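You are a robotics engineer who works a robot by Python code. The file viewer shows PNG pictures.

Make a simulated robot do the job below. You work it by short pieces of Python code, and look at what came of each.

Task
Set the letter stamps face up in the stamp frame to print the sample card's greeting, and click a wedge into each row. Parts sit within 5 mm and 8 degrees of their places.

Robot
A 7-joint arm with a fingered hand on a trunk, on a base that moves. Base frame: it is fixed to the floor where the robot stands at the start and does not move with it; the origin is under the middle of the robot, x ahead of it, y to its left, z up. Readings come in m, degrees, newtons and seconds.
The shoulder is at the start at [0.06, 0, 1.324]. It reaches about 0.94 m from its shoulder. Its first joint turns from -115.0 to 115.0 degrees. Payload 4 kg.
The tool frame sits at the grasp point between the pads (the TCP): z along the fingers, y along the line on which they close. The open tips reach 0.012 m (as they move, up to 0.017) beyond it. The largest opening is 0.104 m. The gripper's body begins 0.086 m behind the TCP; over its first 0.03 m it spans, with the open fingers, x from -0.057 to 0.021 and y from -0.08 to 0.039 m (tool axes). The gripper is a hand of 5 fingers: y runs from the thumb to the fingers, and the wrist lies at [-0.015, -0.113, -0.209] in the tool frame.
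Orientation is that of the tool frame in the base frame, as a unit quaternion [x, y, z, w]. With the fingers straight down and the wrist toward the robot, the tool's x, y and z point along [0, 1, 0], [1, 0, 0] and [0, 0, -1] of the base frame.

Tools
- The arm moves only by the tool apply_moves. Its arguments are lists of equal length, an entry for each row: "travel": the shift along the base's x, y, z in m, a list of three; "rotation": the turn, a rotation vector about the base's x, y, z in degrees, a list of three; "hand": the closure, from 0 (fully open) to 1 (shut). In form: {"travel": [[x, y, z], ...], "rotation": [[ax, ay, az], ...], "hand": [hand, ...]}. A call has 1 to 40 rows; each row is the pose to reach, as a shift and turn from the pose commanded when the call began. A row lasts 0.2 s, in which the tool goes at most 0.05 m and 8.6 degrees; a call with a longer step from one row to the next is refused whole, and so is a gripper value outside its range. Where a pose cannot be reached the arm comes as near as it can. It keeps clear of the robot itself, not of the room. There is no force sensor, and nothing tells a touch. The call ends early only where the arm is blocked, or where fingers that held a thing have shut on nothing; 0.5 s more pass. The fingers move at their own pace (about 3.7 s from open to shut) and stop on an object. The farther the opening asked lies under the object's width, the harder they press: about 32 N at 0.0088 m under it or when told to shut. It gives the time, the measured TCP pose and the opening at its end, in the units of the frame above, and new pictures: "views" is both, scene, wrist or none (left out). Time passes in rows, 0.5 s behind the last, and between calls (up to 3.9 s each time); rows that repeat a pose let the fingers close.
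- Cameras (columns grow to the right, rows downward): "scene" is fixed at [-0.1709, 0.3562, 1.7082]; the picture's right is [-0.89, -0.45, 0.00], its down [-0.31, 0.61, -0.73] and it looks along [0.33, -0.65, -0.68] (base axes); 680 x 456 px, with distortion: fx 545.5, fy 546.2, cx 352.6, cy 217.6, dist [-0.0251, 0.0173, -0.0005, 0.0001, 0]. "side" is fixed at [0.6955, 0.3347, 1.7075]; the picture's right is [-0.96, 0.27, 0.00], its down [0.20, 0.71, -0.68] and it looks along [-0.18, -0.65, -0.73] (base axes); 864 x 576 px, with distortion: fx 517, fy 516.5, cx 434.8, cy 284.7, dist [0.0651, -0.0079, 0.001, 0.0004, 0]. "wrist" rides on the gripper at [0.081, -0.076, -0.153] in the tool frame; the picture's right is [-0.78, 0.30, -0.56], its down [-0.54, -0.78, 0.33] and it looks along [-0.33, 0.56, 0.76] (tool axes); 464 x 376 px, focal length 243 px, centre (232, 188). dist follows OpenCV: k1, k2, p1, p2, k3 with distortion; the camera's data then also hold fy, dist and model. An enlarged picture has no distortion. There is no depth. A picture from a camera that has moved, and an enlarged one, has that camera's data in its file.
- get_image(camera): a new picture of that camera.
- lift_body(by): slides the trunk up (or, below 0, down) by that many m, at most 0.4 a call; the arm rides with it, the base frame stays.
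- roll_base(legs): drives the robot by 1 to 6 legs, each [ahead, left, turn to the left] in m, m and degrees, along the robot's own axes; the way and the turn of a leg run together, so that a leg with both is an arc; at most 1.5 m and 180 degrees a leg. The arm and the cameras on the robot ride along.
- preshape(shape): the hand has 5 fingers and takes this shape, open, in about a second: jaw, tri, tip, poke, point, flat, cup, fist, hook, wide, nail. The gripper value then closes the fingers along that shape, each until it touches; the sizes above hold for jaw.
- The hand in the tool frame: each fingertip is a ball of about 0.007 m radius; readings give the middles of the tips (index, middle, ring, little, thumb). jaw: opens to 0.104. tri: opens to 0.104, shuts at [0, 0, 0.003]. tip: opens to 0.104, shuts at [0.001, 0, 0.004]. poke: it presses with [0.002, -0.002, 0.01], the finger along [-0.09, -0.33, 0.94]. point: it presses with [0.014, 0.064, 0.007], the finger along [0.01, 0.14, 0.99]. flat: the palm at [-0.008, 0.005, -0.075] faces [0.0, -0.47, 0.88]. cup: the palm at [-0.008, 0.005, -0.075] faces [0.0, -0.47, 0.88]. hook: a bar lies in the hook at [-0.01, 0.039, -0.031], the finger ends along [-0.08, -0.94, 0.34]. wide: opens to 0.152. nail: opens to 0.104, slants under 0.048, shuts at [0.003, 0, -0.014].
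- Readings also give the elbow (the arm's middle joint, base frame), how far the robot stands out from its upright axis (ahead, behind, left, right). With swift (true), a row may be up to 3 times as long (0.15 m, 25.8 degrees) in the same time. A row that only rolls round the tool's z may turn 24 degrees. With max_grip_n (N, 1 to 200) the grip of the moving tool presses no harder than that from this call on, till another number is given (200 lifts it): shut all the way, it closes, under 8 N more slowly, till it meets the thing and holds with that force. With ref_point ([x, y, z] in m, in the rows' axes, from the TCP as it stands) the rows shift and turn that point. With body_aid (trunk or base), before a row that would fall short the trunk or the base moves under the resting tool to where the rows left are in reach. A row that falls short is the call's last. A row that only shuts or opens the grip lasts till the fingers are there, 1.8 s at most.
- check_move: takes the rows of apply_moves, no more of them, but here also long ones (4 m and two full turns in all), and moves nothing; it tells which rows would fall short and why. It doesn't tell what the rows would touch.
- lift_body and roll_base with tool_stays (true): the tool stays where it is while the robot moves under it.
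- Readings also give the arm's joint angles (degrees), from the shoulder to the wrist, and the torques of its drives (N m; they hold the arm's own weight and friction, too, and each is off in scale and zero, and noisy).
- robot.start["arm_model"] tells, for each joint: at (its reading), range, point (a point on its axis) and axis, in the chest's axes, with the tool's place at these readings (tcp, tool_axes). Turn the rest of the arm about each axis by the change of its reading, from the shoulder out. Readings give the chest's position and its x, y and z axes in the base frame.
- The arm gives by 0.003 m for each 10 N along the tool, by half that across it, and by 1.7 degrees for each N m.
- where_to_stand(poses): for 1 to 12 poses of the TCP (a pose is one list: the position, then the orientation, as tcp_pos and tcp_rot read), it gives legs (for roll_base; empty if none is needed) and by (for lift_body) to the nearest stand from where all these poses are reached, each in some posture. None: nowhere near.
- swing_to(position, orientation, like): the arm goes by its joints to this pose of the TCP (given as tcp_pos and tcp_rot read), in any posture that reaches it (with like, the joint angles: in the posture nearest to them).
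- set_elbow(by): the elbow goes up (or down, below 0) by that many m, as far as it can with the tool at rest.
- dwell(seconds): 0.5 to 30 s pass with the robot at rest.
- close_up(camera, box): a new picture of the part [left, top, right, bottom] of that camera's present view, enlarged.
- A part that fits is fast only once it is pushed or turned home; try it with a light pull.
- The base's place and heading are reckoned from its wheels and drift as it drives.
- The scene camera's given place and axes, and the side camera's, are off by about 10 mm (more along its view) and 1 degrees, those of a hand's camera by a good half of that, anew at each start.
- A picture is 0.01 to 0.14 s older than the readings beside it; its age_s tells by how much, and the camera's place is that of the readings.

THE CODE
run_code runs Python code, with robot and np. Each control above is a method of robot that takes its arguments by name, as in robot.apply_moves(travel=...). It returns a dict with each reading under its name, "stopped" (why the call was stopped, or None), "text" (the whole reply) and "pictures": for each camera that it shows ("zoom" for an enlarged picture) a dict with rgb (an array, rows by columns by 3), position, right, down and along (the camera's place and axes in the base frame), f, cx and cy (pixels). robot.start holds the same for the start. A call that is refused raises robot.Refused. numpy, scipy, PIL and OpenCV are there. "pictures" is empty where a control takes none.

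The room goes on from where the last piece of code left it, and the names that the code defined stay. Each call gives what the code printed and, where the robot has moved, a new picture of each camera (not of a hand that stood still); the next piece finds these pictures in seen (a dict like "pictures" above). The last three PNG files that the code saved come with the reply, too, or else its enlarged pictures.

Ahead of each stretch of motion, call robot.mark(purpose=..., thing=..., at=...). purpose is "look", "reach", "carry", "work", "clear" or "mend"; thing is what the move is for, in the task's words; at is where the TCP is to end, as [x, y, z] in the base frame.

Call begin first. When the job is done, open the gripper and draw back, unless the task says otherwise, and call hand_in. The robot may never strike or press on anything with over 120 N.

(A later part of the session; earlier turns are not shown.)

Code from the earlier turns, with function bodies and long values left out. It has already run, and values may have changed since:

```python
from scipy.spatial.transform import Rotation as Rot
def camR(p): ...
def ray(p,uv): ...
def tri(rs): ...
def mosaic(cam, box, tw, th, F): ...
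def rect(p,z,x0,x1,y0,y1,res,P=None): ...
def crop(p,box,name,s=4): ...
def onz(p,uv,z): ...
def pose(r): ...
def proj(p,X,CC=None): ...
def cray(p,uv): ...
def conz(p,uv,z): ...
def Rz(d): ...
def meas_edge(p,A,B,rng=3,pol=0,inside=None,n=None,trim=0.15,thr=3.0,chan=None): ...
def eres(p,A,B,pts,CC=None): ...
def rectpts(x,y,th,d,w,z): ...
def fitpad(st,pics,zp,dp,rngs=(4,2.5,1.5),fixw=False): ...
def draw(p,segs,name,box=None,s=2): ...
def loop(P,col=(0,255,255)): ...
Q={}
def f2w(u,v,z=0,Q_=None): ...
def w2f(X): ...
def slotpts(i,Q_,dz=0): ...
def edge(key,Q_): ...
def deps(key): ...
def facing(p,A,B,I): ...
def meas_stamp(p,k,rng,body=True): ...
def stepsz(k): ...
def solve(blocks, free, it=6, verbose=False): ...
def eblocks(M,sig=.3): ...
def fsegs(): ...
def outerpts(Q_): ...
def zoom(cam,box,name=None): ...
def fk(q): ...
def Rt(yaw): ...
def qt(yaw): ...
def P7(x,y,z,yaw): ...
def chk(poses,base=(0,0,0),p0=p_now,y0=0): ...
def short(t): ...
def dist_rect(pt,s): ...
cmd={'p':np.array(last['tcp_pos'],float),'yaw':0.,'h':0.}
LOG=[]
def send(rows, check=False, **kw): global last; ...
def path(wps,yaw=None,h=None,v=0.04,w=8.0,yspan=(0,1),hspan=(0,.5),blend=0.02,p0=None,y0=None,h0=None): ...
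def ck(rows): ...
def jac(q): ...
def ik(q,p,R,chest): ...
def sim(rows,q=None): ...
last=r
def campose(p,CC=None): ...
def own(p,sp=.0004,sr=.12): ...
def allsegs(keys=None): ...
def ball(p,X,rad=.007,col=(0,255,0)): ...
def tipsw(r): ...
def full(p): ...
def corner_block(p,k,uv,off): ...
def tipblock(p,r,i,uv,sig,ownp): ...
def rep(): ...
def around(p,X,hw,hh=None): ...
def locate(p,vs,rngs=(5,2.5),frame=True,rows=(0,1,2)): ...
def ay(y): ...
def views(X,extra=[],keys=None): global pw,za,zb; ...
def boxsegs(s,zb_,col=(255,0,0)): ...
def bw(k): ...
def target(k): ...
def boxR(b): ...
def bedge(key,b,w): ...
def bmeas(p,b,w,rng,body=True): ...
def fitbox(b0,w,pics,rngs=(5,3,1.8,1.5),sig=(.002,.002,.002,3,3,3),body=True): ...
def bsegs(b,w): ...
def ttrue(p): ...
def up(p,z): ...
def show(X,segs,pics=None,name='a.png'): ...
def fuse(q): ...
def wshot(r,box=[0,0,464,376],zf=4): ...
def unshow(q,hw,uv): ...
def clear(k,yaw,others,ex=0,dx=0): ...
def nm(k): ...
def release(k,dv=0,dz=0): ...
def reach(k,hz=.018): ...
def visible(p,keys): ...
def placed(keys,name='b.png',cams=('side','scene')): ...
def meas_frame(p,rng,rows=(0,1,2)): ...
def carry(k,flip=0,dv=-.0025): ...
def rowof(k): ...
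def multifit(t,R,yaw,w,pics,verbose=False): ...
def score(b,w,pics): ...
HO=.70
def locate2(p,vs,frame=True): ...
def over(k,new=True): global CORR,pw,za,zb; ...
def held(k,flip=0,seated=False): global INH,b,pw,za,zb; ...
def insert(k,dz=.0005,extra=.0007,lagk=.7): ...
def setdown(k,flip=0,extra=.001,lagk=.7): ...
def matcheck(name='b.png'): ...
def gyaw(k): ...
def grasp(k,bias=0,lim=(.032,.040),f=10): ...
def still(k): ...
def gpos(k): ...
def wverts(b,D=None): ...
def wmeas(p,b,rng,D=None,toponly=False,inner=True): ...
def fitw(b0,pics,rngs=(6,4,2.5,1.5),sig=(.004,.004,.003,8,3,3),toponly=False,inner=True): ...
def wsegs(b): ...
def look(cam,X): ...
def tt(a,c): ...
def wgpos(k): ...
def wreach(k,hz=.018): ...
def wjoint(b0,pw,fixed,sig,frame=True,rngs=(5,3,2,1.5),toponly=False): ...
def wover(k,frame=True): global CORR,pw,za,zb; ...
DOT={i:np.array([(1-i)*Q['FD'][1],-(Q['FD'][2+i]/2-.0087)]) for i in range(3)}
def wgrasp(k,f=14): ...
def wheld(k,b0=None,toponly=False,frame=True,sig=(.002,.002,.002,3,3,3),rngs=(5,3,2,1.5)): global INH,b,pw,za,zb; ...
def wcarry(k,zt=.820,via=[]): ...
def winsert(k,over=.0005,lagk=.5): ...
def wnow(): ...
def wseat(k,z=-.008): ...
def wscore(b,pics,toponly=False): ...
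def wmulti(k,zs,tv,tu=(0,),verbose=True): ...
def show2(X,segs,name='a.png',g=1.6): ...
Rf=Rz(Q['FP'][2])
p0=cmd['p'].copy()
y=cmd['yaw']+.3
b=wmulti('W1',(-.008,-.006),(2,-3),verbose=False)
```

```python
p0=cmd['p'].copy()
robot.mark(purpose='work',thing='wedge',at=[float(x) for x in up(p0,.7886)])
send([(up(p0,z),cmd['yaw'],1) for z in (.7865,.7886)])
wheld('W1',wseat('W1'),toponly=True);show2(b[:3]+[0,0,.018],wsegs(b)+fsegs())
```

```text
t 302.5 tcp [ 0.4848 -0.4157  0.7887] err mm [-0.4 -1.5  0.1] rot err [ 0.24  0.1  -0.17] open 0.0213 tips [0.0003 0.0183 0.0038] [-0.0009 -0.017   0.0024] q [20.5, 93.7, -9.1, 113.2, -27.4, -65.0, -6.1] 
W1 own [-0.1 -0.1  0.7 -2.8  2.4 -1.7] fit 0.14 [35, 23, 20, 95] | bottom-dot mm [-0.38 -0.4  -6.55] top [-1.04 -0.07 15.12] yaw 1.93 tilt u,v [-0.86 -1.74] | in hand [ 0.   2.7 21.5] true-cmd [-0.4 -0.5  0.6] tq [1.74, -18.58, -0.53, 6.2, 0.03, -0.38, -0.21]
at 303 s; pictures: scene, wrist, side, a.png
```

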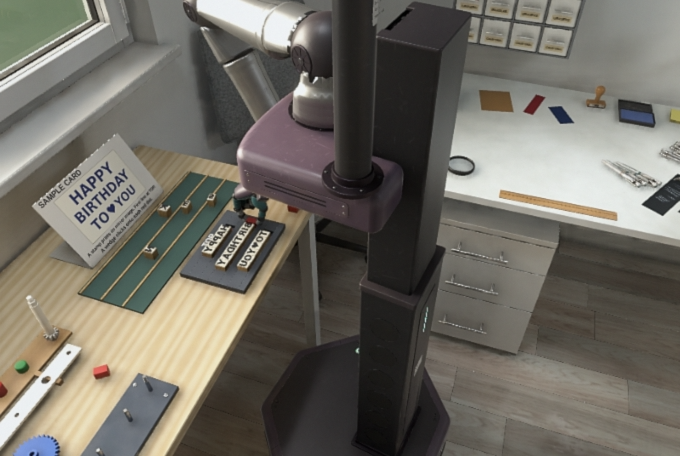

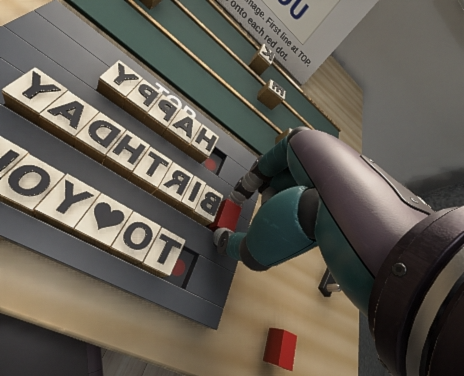

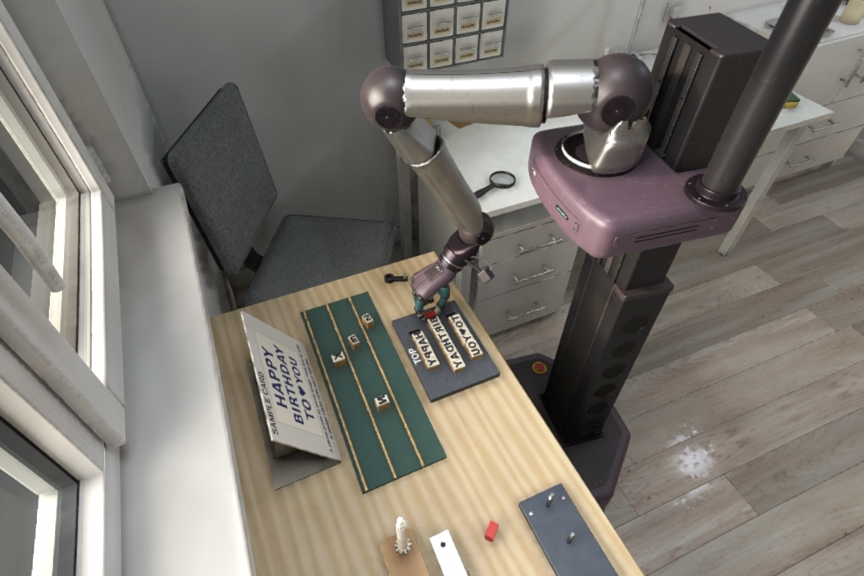

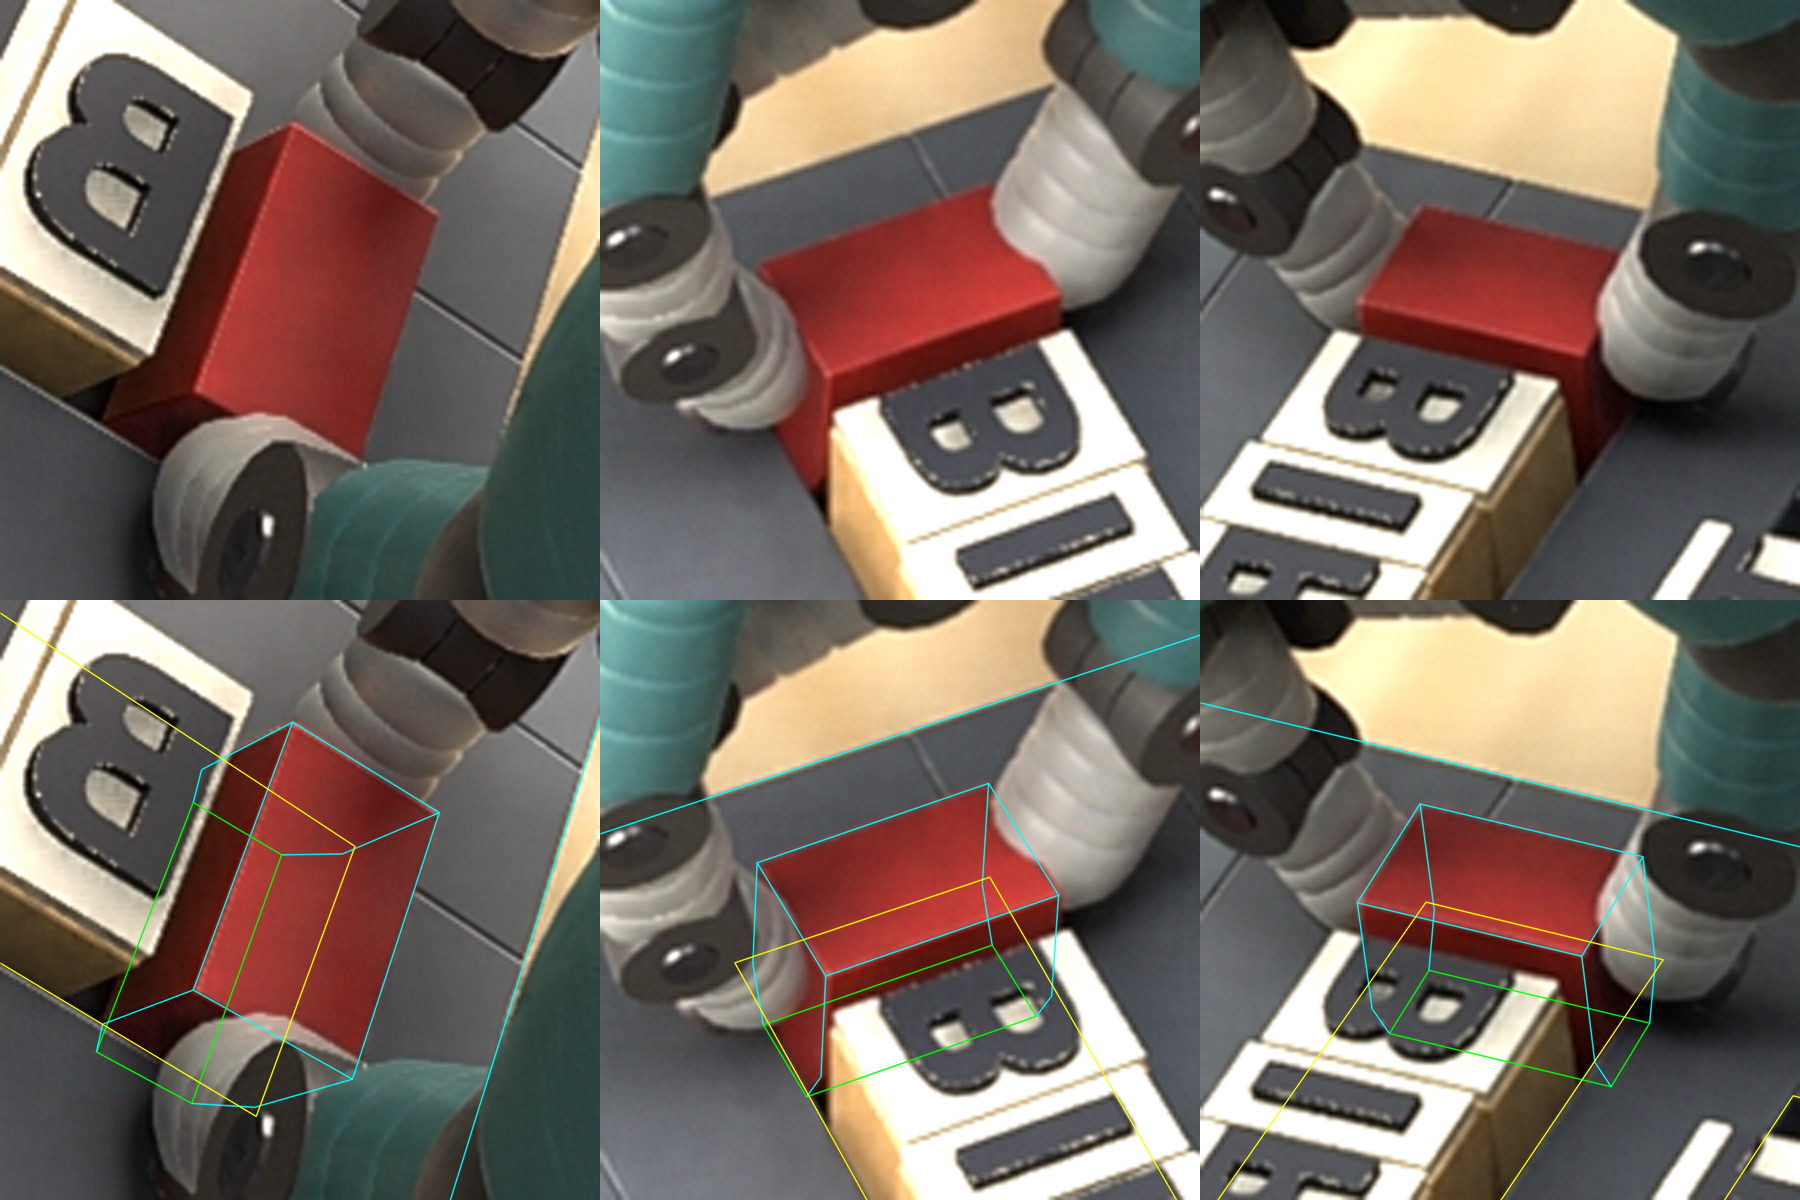

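```python
p0=cmd['p'].copy();p1=up(p0+Rf@[.0013,0,0],.7896);y=Q['FP'][2]
robot.mark(purpose='mend',thing='wedge',at=[float(x) for x in p1])
pa=up(p0+Rf@[.0006,.0003,0],.7866)
send([(pa,y,1),(pa,y,HO),(p1,y,HO),(p1,y,1)])
wheld('W1',wseat('W1'),toponly=True);show2(b[:3]+[0,0,.018],wsegs(b)+fsegs())
```

```text
t 305.2 tcp [ 0.4861 -0.415   0.7887] err mm [-0.4 -1.  -0.9] rot err [0.15 0.17 0.18] open 0.0211 tips [0.0002 0.0174 0.0043] [ 0.0006 -0.0174  0.0026] q [20.5, 93.4, -8.7, 113.3, -26.5, -64.7, -5.9] 
W1 own [ 0.7 -0.5  0.9 -3.3  2.3 -3.4] fit 0.11 [30, 20, 18, 92] | bottom-dot mm [-0.5  -0.53 -7.43] top [ 0.13  0.41 14.22] yaw -0.86 tilt u,v [-2.47  1.67] | in hand [ 0.3  1.  23.4] true-cmd [ 0.  -0.9  0.6] tq [1.03, -18.62, 0.64, 4.99, -0.1, -0.58, -0.17]
at 305 s; pictures: scene, wrist, side, a.png
```

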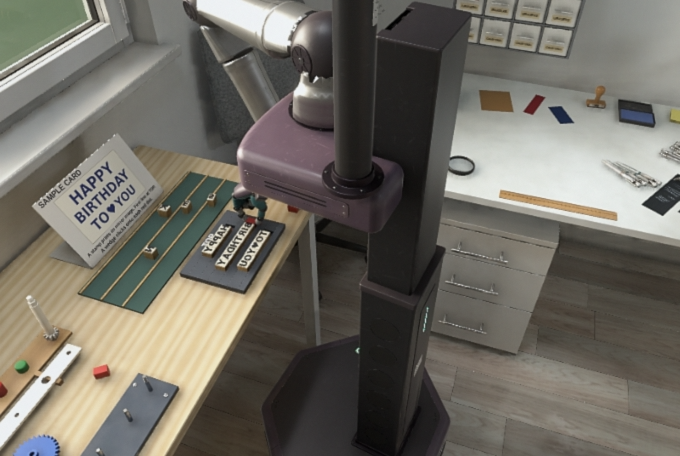

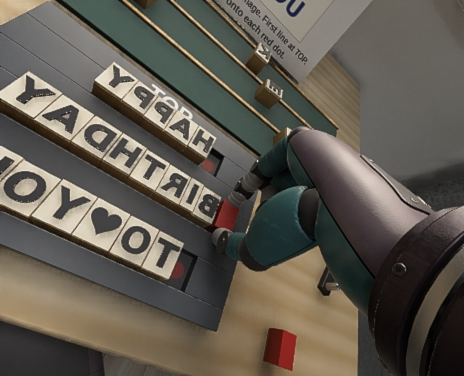

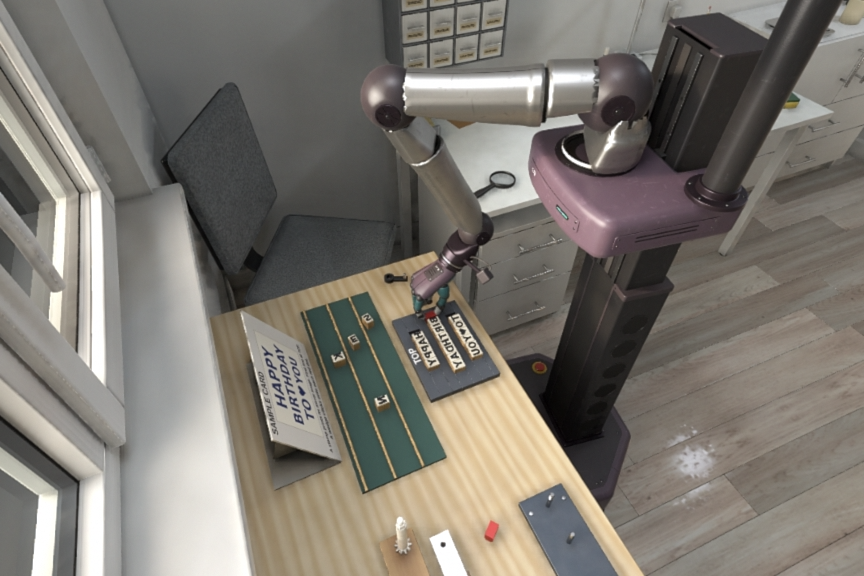

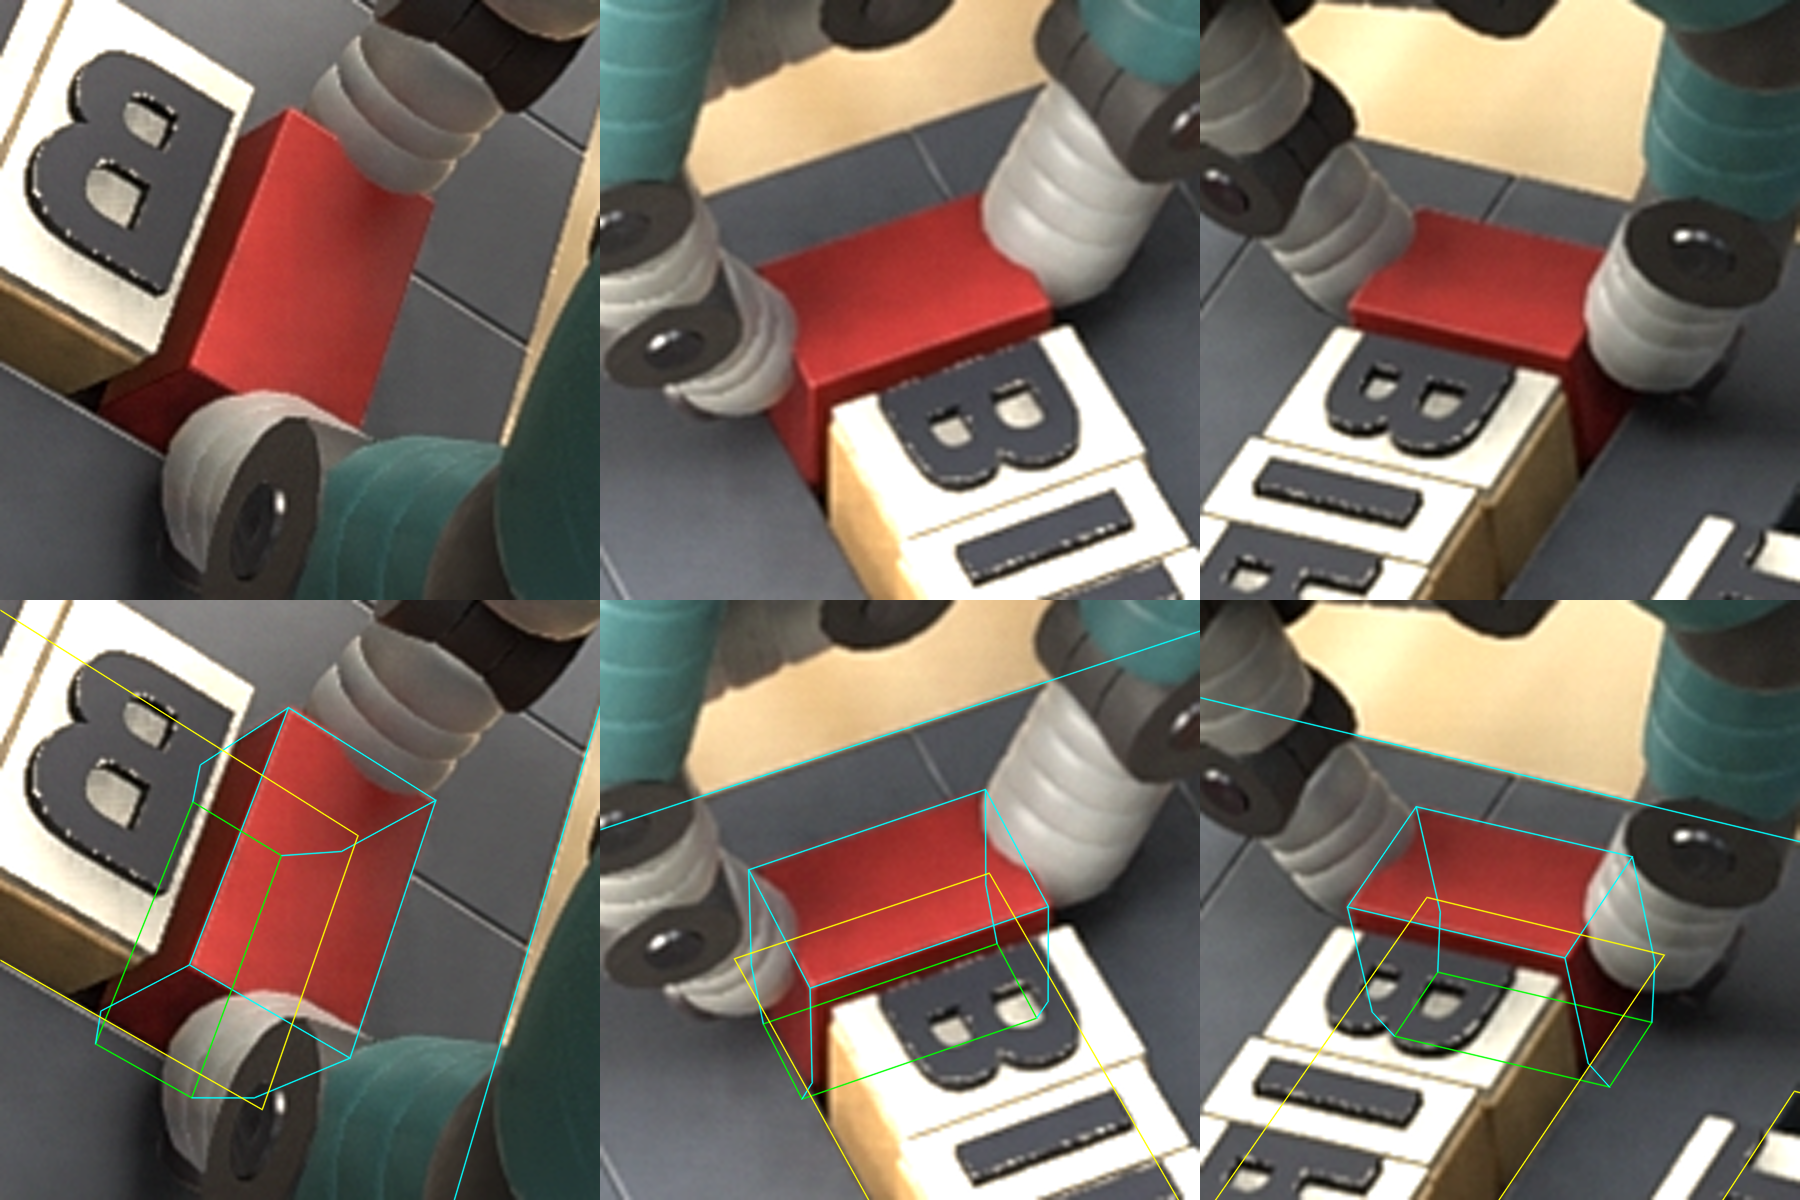

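```python
p0=cmd['p'].copy();y=cmd['yaw']
robot.mark(purpose='work',thing='wedge',at=[float(x) for x in p0+[0,0,-.002]])
send([(p0+Rf@np.array(d),y,1) for d in [(0,0,-.002),(0,-.0004,-.0048),(0,-.0004,-.0073)]])
wheld('W1',wseat('W1'),toponly=True);show2(b[:3]+[0,0,.018],wsegs(b)+fsegs())
```

```text
t 306.1 tcp [ 0.4879 -0.4158  0.7875] err mm [ 1.3 -1.4  5.2] rot err [ 0.09 -0.08  0.02] open 0.0209 tips [0.0002 0.0174 0.0043] [-0.0002 -0.0175  0.0024] q [20.5, 93.9, -8.6, 112.7, -26.4, -64.7, -5.9] 
W1 own [-0.9  0.7  0.2 -2.   3.7 -2.4] fit 0.09 [31, 21, 18, 88] | bottom-dot mm [-0.19 -0.31 -9.38] top [ 0.02  0.21 12.3 ] yaw -0.99 tilt u,v [-1.37  0.55] | in hand [ 0.6  0.9 22.6] true-cmd [ 0.3 -0.4  5.2] tq [0.62, -15.73, 0.95, 2.87, 0.02, 0.24, -0.14]
at 306 s; pictures: scene, wrist, side, a.png
```

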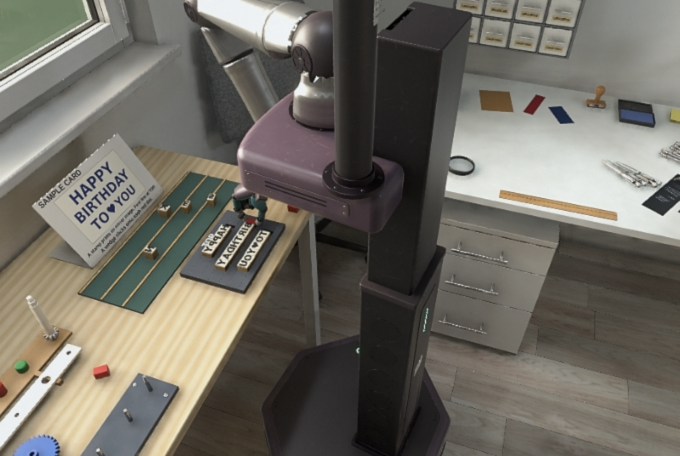

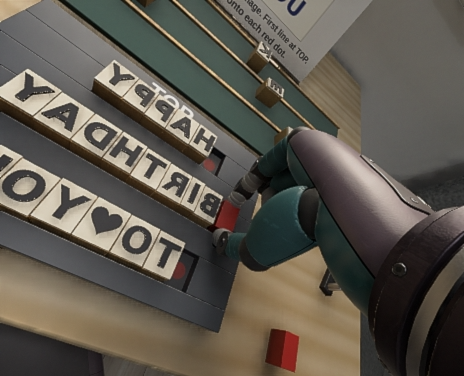

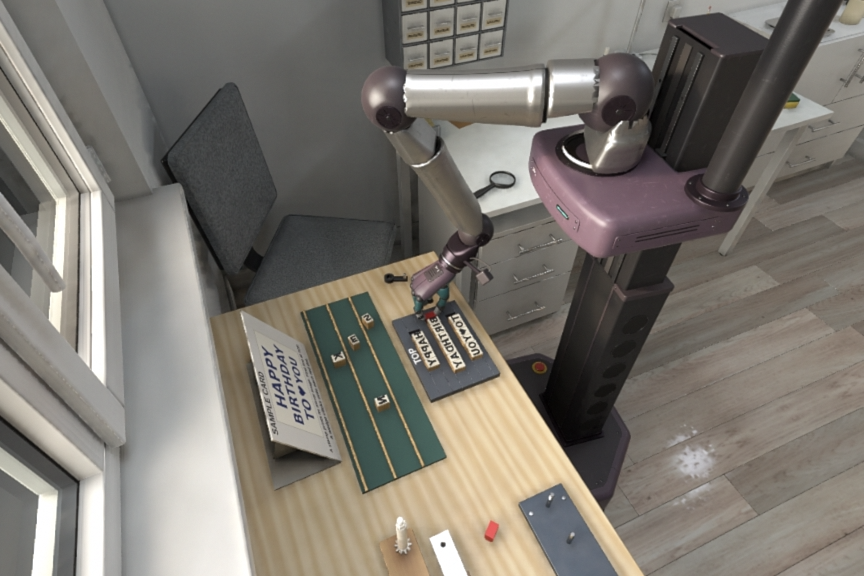

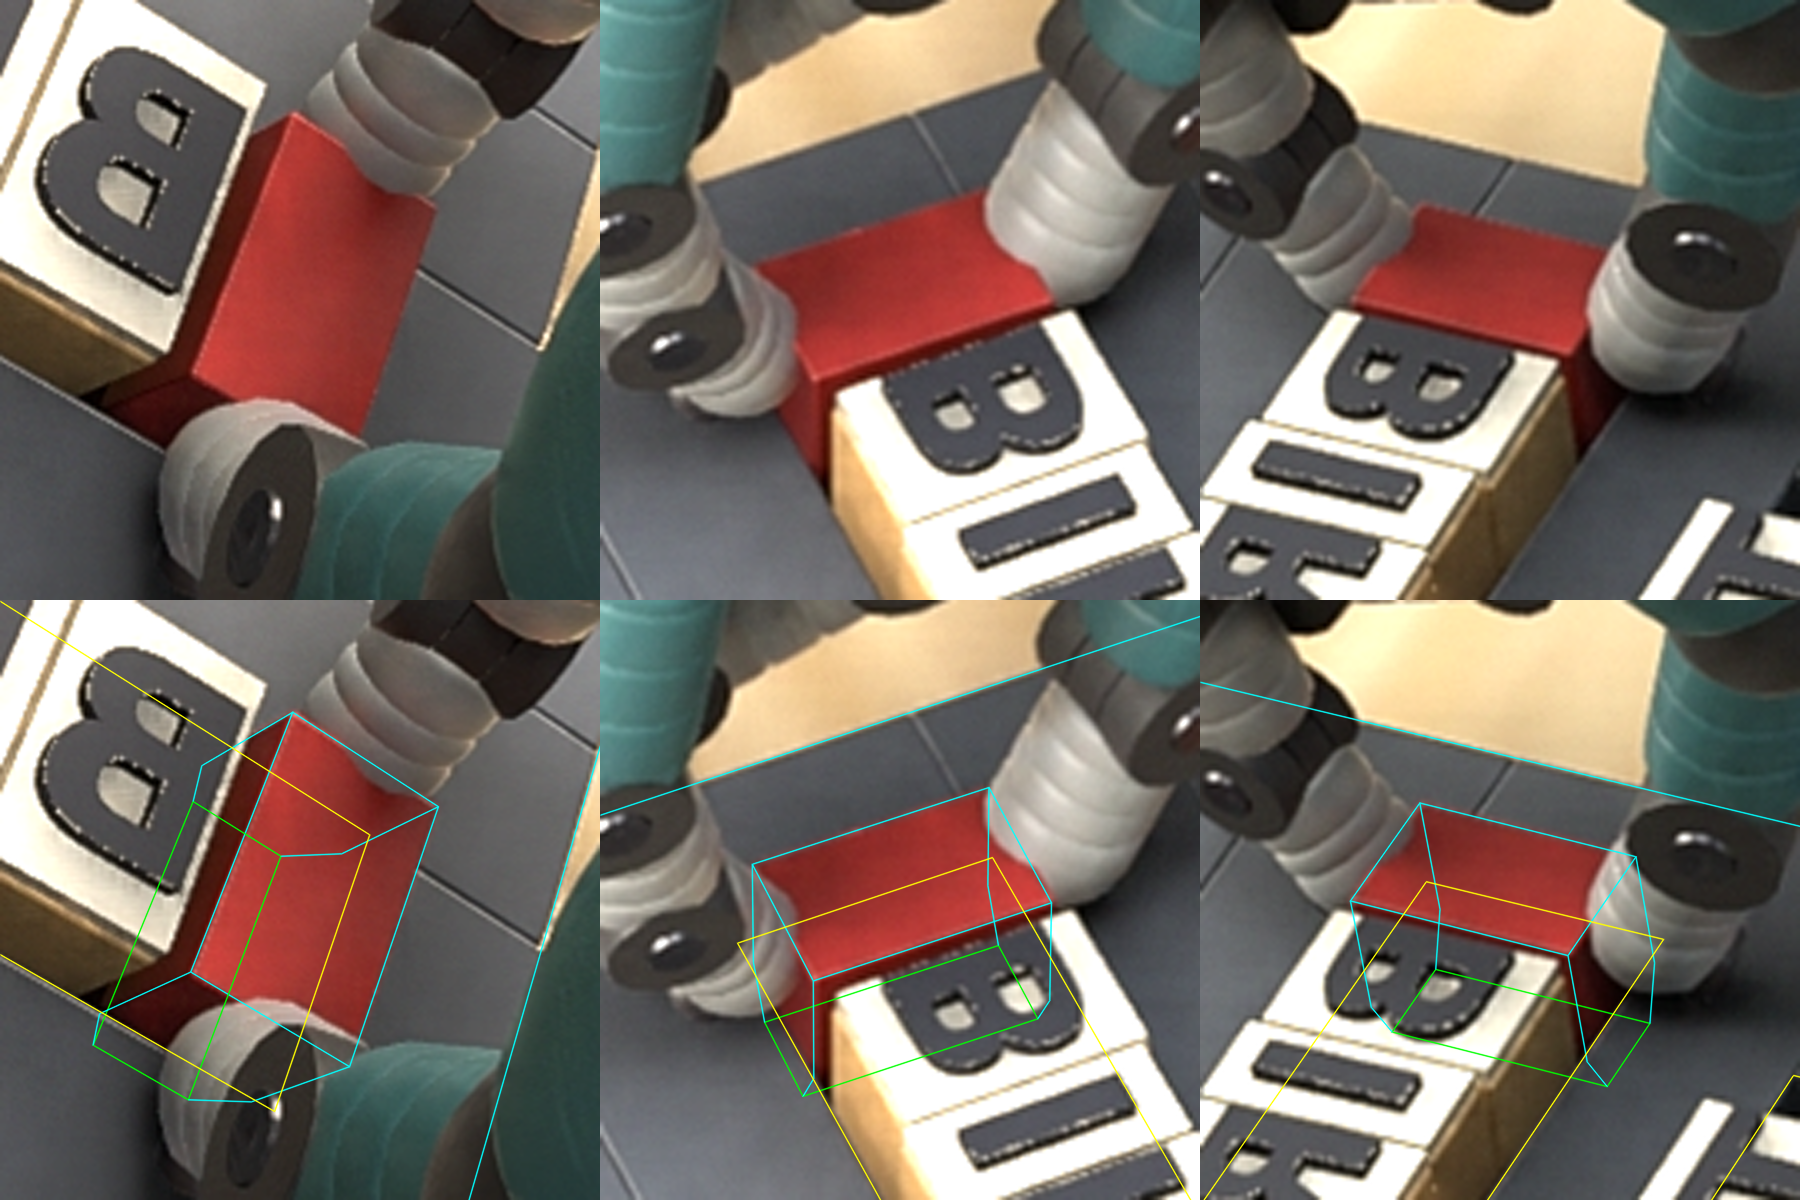

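```python
p0=cmd['p'].copy()
robot.mark(purpose='work',thing='wedge',at=[float(x) for x in up(p0,.7901)])
send([(up(p0,z),cmd['yaw'],1) for z in (.7875,.7901)])
wheld('W1',wseat('W1'),toponly=True);show2(b[:3]+[0,0,.018],wsegs(b)+fsegs())
```

```text
t 307.6 tcp [ 0.4877 -0.415   0.792 ] err mm [ 1.1 -0.6  1.9] rot err [ 0.25 -0.06  0.18] open 0.0205 tips [0.0002 0.0174 0.0043] [-0.0002 -0.0175  0.0024] q [20.5, 93.1, -8.7, 113.8, -26.5, -64.9, -6.0] 
W1 own [-1.  -0.1  0.7 -3.8  2.4 -3. ] fit 0.19 [31, 21, 20, 98] | bottom-dot mm [-0.13 -0.62 -5.49] top [ 0.12  0.39 16.17] yaw -0.32 tilt u,v [-2.67  0.68] | in hand [ 0.1  1.3 23.9] true-cmd [-0.1 -0.3  2.5] tq [0.89, -19.28, 0.35, 5.47, -0.04, -0.49, -0.2]
at 308 s; pictures: scene, wrist, side, a.png
```

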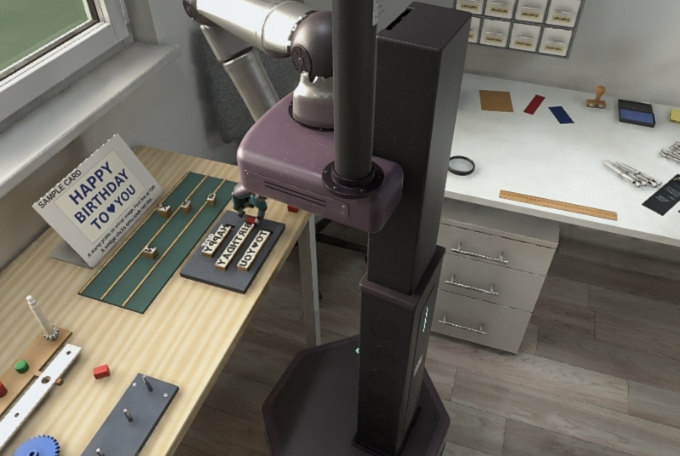

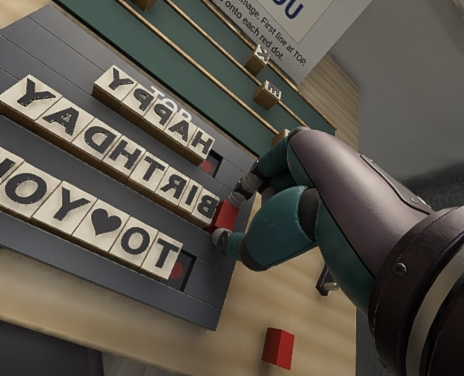

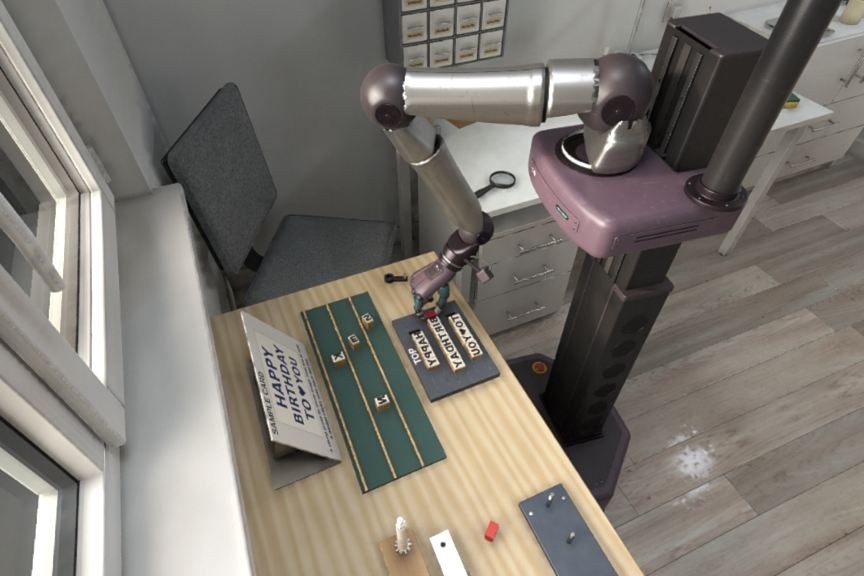

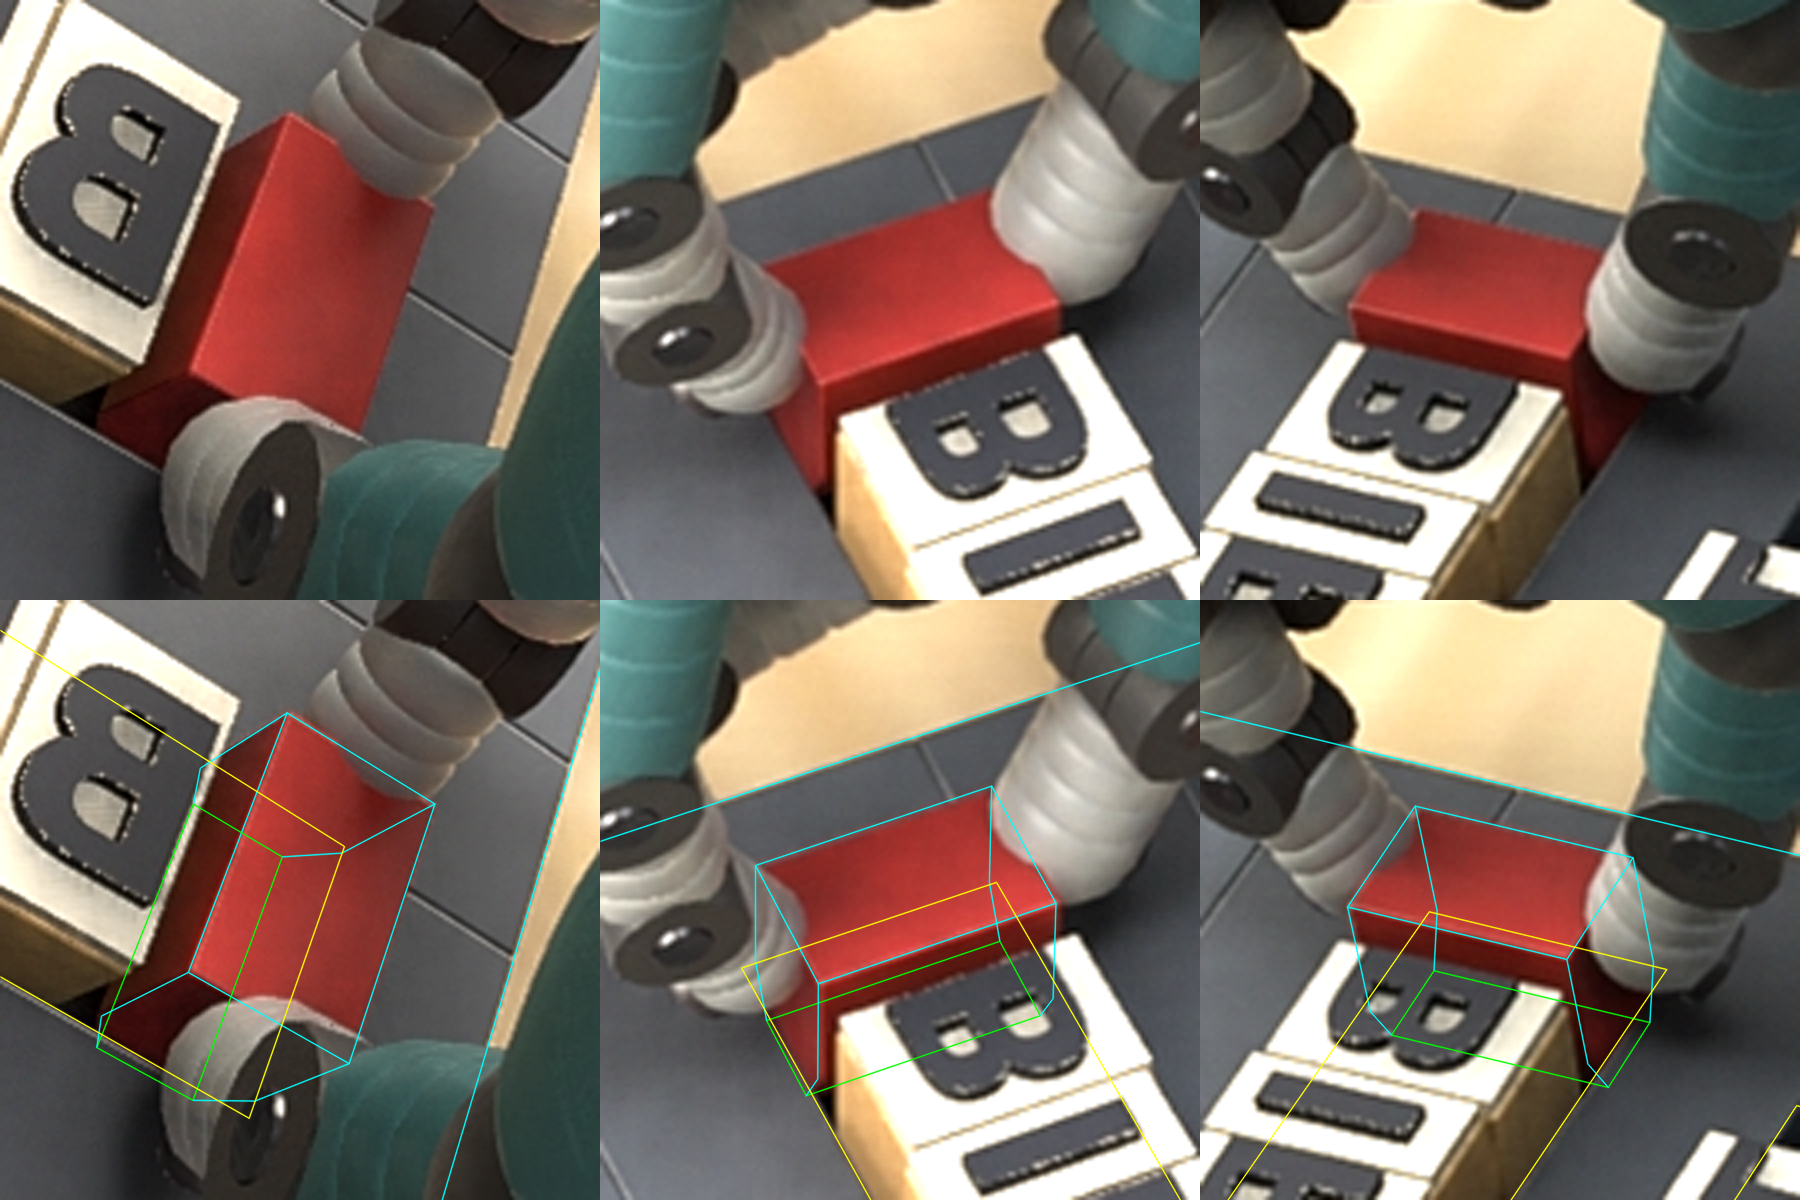

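```python
print(last['text']);print(LOG[-2][3]['text'])
r=robot.get_image(camera='wrist');print(r['text'],{k:v for k,v in r['pictures']['wrist'].items() if k!='rgb'})
wheld('W1',b,toponly=True)
for p,y,h,r in LOG[-12:]: print(r['t'],np.round((pose(r)[0]-p)*1000,1),r['chest position'],r['joint torques'])
```

```text
t: 307.6
tcp_pos: [0.4877, -0.415, 0.792]
tcp_rot: [0.654, 0.757, 0.002, -0.001]
opening: 0.0205
shape: tip
fingertips: [[0.0002, 0.0174, 0.0043], [-0.009, -0.0033, -0.0589], [-0.0256, -0.0037, -0.0659], [-0.0371, -0.0049, -0.0712], [-0.0002, -0.0175, 0.0024]]
joint angles: [20.5, 93.1, -8.7, 113.8, -26.5, -64.9, -6.0]
joint torques: [0.89, -19.28, 0.35, 5.47, -0.04, -0.49, -0.2]
elbow: [0.5403, -0.4565, 1.3086]
joints allow a turn about the tool's z of: [310.0, -320.0]
trunk travel left (down, up): [-0.909, 0.081]
robot x, y, heading: [0.1493, -0.3334, 0.0]
stands out: [0.469, 0.276, 0.276, 0.276]
chest position: [0.1537, -0.3341, 1.3283]
chest axes: [[1.0, 0.0008, -0.0013], [-0.0008, 1.0, -0.0001], [0.0013, 0.0001, 1.0]]
t: 306.1
tcp_pos: [0.4879, -0.4158, 0.7875]
tcp_rot: [0.655, 0.756, 0.001, 0.0]
opening: 0.0209
shape: tip
fingertips: [[0.0002, 0.0174, 0.0043], [-0.009, -0.0033, -0.0589], [-0.0251, -0.004, -0.0662], [-0.0373, -0.0059, -0.071], [-0.0002, -0.0175, 0.0024]]
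joint angles: [20.5, 93.9, -8.6, 112.7, -26.4, -64.7, -5.9]
joint torques: [0.62, -15.73, 0.95, 2.87, 0.02, 0.24, -0.14]
elbow: [0.5397, -0.4568, 1.3053]
joints allow a turn about the tool's z of: [310.0, -320.0]
trunk travel left (down, up): [-0.909, 0.081]
robot x, y, heading: [0.1493, -0.3334, 0.0]
stands out: [0.468, 0.276, 0.276, 0.276]
chest position: [0.154, -0.3341, 1.329]
chest axes: [[1.0, 0.0007, -0.0007], [-0.0007, 1.0, -0.0001], [0.0007, 0.0001, 1.0]]
taken {'position': array([ 0.3995, -0.3451,  0.9451]), 'right': array([ 0.4032, -0.7269,  0.5559]), 'down': array([-0.6919, -0.6397, -0.3346]), 'along': array([ 0.5989, -0.2497, -0.7609]), 'f': 242.7, 'cx': 232.0, 'cy': 188.0, 'age_s': 0.036}
W1 own [-1.  -0.1  0.7 -3.8  2.6 -3. ] fit 0.16 [32, 20, 20, 97] | bottom-dot mm [-0.03 -0.66 -5.51] top [ 0.15  0.38 16.14] yaw -0.24 tilt u,v [-2.75  0.48] | in hand [ 0.   1.4 23.9] true-cmd [-0.1 -0.3  2.5] tq [0.89, -19.28, 0.35, 5.47, -0.04, -0.49, -0.2]
290.6 [ 0.6 -1.5 -0.3] [0.1544, -0.3342, 1.3295] [0.82, -18.87, -0.25, 3.7, 0.05, -0.59, -0.23]
293.2 [ 1.2 -1.5 -0. ] [0.1544, -0.3342, 1.3295] [0.99, -19.25, -0.38, 4.14, -0.1, -0.55, -0.15]
295.1 [ 1.2 -0.5 -0.1] [0.1545, -0.3339, 1.3295] [0.9, -18.22, 0.96, 4.74, 0.0, -0.67, -0.2]
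296.6 [ 2.  -0.1  6.2] [0.1529, -0.3333, 1.3296] [1.22, -15.14, 0.63, 1.95, 0.28, 0.41, -0.25]
297.7 [-0.4  0.3  0.2] [0.1539, -0.3335, 1.3293] [0.75, -19.25, 0.31, 5.18, -0.13, -0.58, -0.17]
298.8 [ 0.6 -0.1  3.6] [0.1536, -0.3334, 1.3295] [1.18, -16.29, 0.45, 3.89, 0.04, 0.02, -0.24]
300.1 [ 0.4 -0.2  2.2] [0.1539, -0.3336, 1.3294] [1.26, -18.52, 0.47, 4.52, -0.08, -0.56, -0.15]
301.5 [1.4 0.3 4.2] [0.1522, -0.3332, 1.3297] [1.16, -14.87, 0.8, 4.17, -0.18, 0.36, -0.27]
302.5 [-0.4 -1.5  0.1] [0.1546, -0.334, 1.3297] [1.74, -18.58, -0.53, 6.2, 0.03, -0.38, -0.21]
305.2 [-0.4 -1.  -0.9] [0.1544, -0.3342, 1.3298] [1.03, -18.62, 0.64, 4.99, -0.1, -0.58, -0.17]
306.1 [ 1.3 -1.4  5.2] [0.154, -0.3341, 1.329] [0.62, -15.73, 0.95, 2.87, 0.02, 0.24, -0.14]
307.6 [ 1.1 -0.6  1.9] [0.1537, -0.3341, 1.3283] [0.89, -19.28, 0.35, 5.47, -0.04, -0.49, -0.2]
at 308 s; pictures: a.png
```

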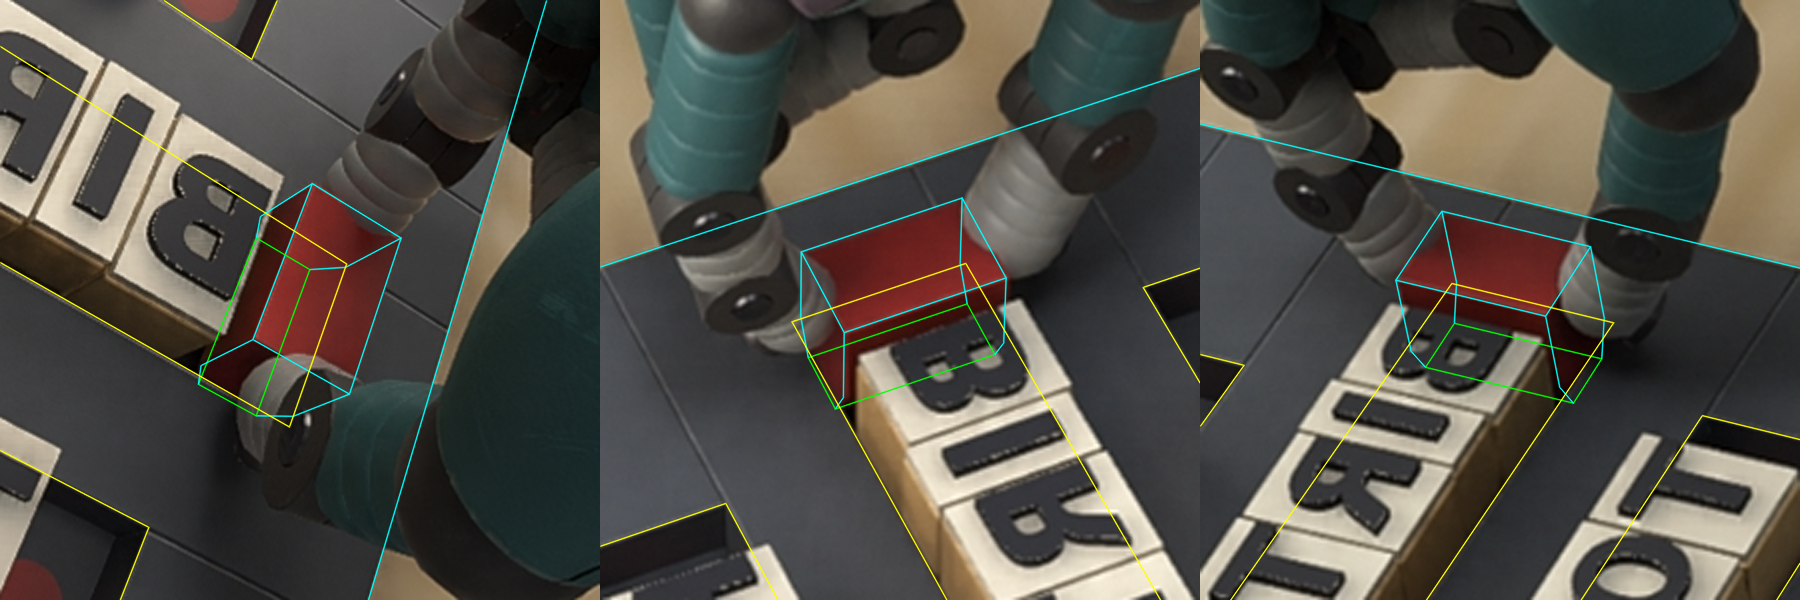

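```python
am=robot.start['arm_model'];print(am)
```

```text
{'at': [95.82, 50.43, 15.07, 108.01, -125.82, -31.84, 44.55], 'range': [[-112.0, 112.0], [-18.0, 155.0], [-147.0, 147.0], [2.0, 152.0], [-164.0, 164.0], [-115.0, 115.0], [-172.0, 172.0]], 'point': [[0.0599, 0.0013, -0.0999], [0.0599, 0.0014, 0.0001], [0.0517, -0.0791, 0.0671], [0.0325, -0.2668, 0.2234], [0.0561, -0.3083, 0.1221], [0.1063, -0.3966, -0.0932], [0.1484, -0.3966, -0.1491]], 'axis': [[0.0001, -0.001, -1.0], [0.9948, -0.1015, 0.0002], [-0.0783, -0.7662, 0.6378], [0.9774, 0.067, 0.2005], [0.2109, -0.3709, -0.9044], [-0.5608, 0.7119, -0.4227], [0.6015, -0.0005, -0.7989]], 'slides': [False, False, False, False, False, False, False], 'tcp': [0.2197, -0.3817, -0.3025], 'tool_axes': [[-0.0006, 1.0, -0.001], [1.0, 0.0006, -0.0004], [-0.0004, -0.001, -1.0]]}
at 308 s; pictures: none, as the robot has not moved
```

```python
def jac(q):
    P=np.array(am['point']+[am['tcp']]);A=np.array(am['axis'])
    for i in range(7):
        Ri=Rot.from_rotvec(A[i]*np.radians(q[i]-am['at'][i])).as_matrix()
        P[i+1:]=(P[i+1:]-P[i])@Ri.T+P[i];A[i+1:]=A[i+1:]@Ri.T
    return np.array([np.cross(A[i],P[7]-P[i]) for i in range(7)])
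free=[r for p,y,h,r in LOG if r['t'] in (295.1,297.7,300.1,305.2,307.6)]
T0=np.mean([r['joint torques'] for r in free],0);SG=np.array([.35,.5,.35,.45,.08,.08,.04])
def force(r,T0):
    J=jac(r['joint angles']);return np.linalg.lstsq(J/SG[:,None],(np.array(r['joint torques'])-T0)/SG,rcond=None)[0]
print(np.round(jac(last['joint angles']),3))
for p,y,h,r in LOG[-10:]: print(r['t'],np.round((pose(r)[0]-p)*1000,1),'force by hand',np.round(force(r,T0),1))
E=np.array([(pose(r)[0]-p)*1000 for p,y,h,r in LOG]);print(np.round(E[:,2],1))
```

```text
[[-0.081 -0.273  0.   ]
 [-0.502  0.188 -0.284]
 [ 0.183  0.487  0.019]
 [-0.474  0.184  0.065]
 [ 0.022 -0.196 -0.018]
 [-0.21  -0.006 -0.112]
 [ 0.007  0.037  0.009]]
295.1 [ 1.2 -0.5 -0.1] force by hand [ 0.9  0.  -1.3]
296.6 [ 2.  -0.1  6.2] force by hand [  3.6  -0.1 -16. ]
297.7 [-0.4  0.3  0.2] force by hand [-0.5  0.1  1.1]
298.8 [ 0.6 -0.1  3.6] force by hand [ 0.9  0.1 -7.6]
300.1 [ 0.4 -0.2  2.2] force by hand [ 0.3  0.  -0.8]
301.5 [1.4 0.3 4.2] force by hand [ 0.3  1.1 -9.6]
302.5 [-0.4 -1.5  0.1] force by hand [-2.8 -1.3  3.6]
305.2 [-0.4 -1.  -0.9] force by hand [-0.   0.2 -0. ]
306.1 [ 1.3 -1.4  5.2] force by hand [  2.6   1.1 -12.4]
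307.6 [ 1.1 -0.6  1.9] force by hand [-0.8 -0.3  1. ]
[ 0.   0.8  0.6  0.8 -0.3 -1.5  0.  -0.3 -0.2 -0.1 -0.4 -0.1  0.8  0.1  2.   1.2  0.4 -0.3  0.   0.6  0.5  0.1  1.1  1.5  1.   1.  -0.3 -0.1  0.8  0.9  0.8
  1.5  0.3  0.8  0.3 -0.1  0.5  0.7 -0.4 -1.3 -1.4 -0.2 -0.6  0.8  1.   0.7 -1.1  0.6 -0.4  1.2  1.4 -1.1 -0.   1.8  0.5  0.4  1.4 -1.2  0.1  1.   0.8 -0.5
 -1.9  1.1  1.2  0.4  0.2  0.2  0.1  1.2 -0.4 -0.3 -0.3  1.7  0.7 -0.3  0.7  0.5  1.2  2.2  2.   1.5  1.4 -0.3 -0.7  0.5  0.5  1.   0.1 -0.2  2.8 -0.4 -0.8
  1.   1.7  1.7  0.4  0.2 -0.3 -0.  -0.1  6.2  0.2  3.6  2.2  4.2  0.1 -0.9  5.2  1.9]
at 308 s; pictures: none, as the robot has not moved
```

```python
p0=cmd['p'].copy()
robot.mark(purpose='mend',thing='wedge',at=[float(x) for x in p0+[0,0,.009]])
send([(p0+[0,0,d],cmd['yaw'],1) for d in (.0005,.002,.0045)],max_grip_n=2)
wheld('W1',wseat('W1',-.002),toponly=True);show2(b[:3]+[0,0,.016],wsegs(b)+fsegs())
```

```text
t 309.6 tcp [ 0.4877 -0.4148  0.7954] err mm [ 1.1 -0.4  0.8] rot err [0.   0.   0.02] open 0.0233 tips [0.0003 0.0172 0.0031] [ 0.0004 -0.019   0.0032] q [20.4, 92.5, -8.7, 114.2, -26.5, -64.6, -5.9] 
Traceback (most recent call last):
  File "code35", line 7, in meas_frame
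    A,B,I=edge(('slot',r,i),Q); out.append((p,('slot',r,i),meas_edge(p,A,B,rng,1,I,thr=2.5,trim=.05 if i%2==0 else .15)))
          ~~~~^^^^^^^^^^^^^^^^
  File "code10", line 27, in edge
    if t=='slot': P=slotpts(key[1],Q_);return P[key[2]],P[(key[2]+1)%4],P.mean(0)
                    ~~~~~~~^^^^^^^^^^^
  File "code10", line 17, in slotpts
    d=Q_['FD']; c=f2w((1-i)*d[1],0,dz,Q_); return rectpts(c[0],c[1],Q_['FP'][2],d[0],d[2+i],c[2])
                                                  ~~~~~~~^^^^^^^^^^^^^^^^^^^^^^^^^^^^^^^^^^^^^^^^
  File "code9", line 29, in rectpts
    c,s=np.cos(np.radians(th)),np.sin(np.radians(th)); L=SG*[d/2,w/2]
                                                         ~~^~~~~~~~~~
ValueError: operands could not be broadcast together with shapes (7,) (2,)
at 310 s; pictures: scene, wrist, side, 1019_zoom.png, 1020_zoom.png, 1021_zoom.png
```

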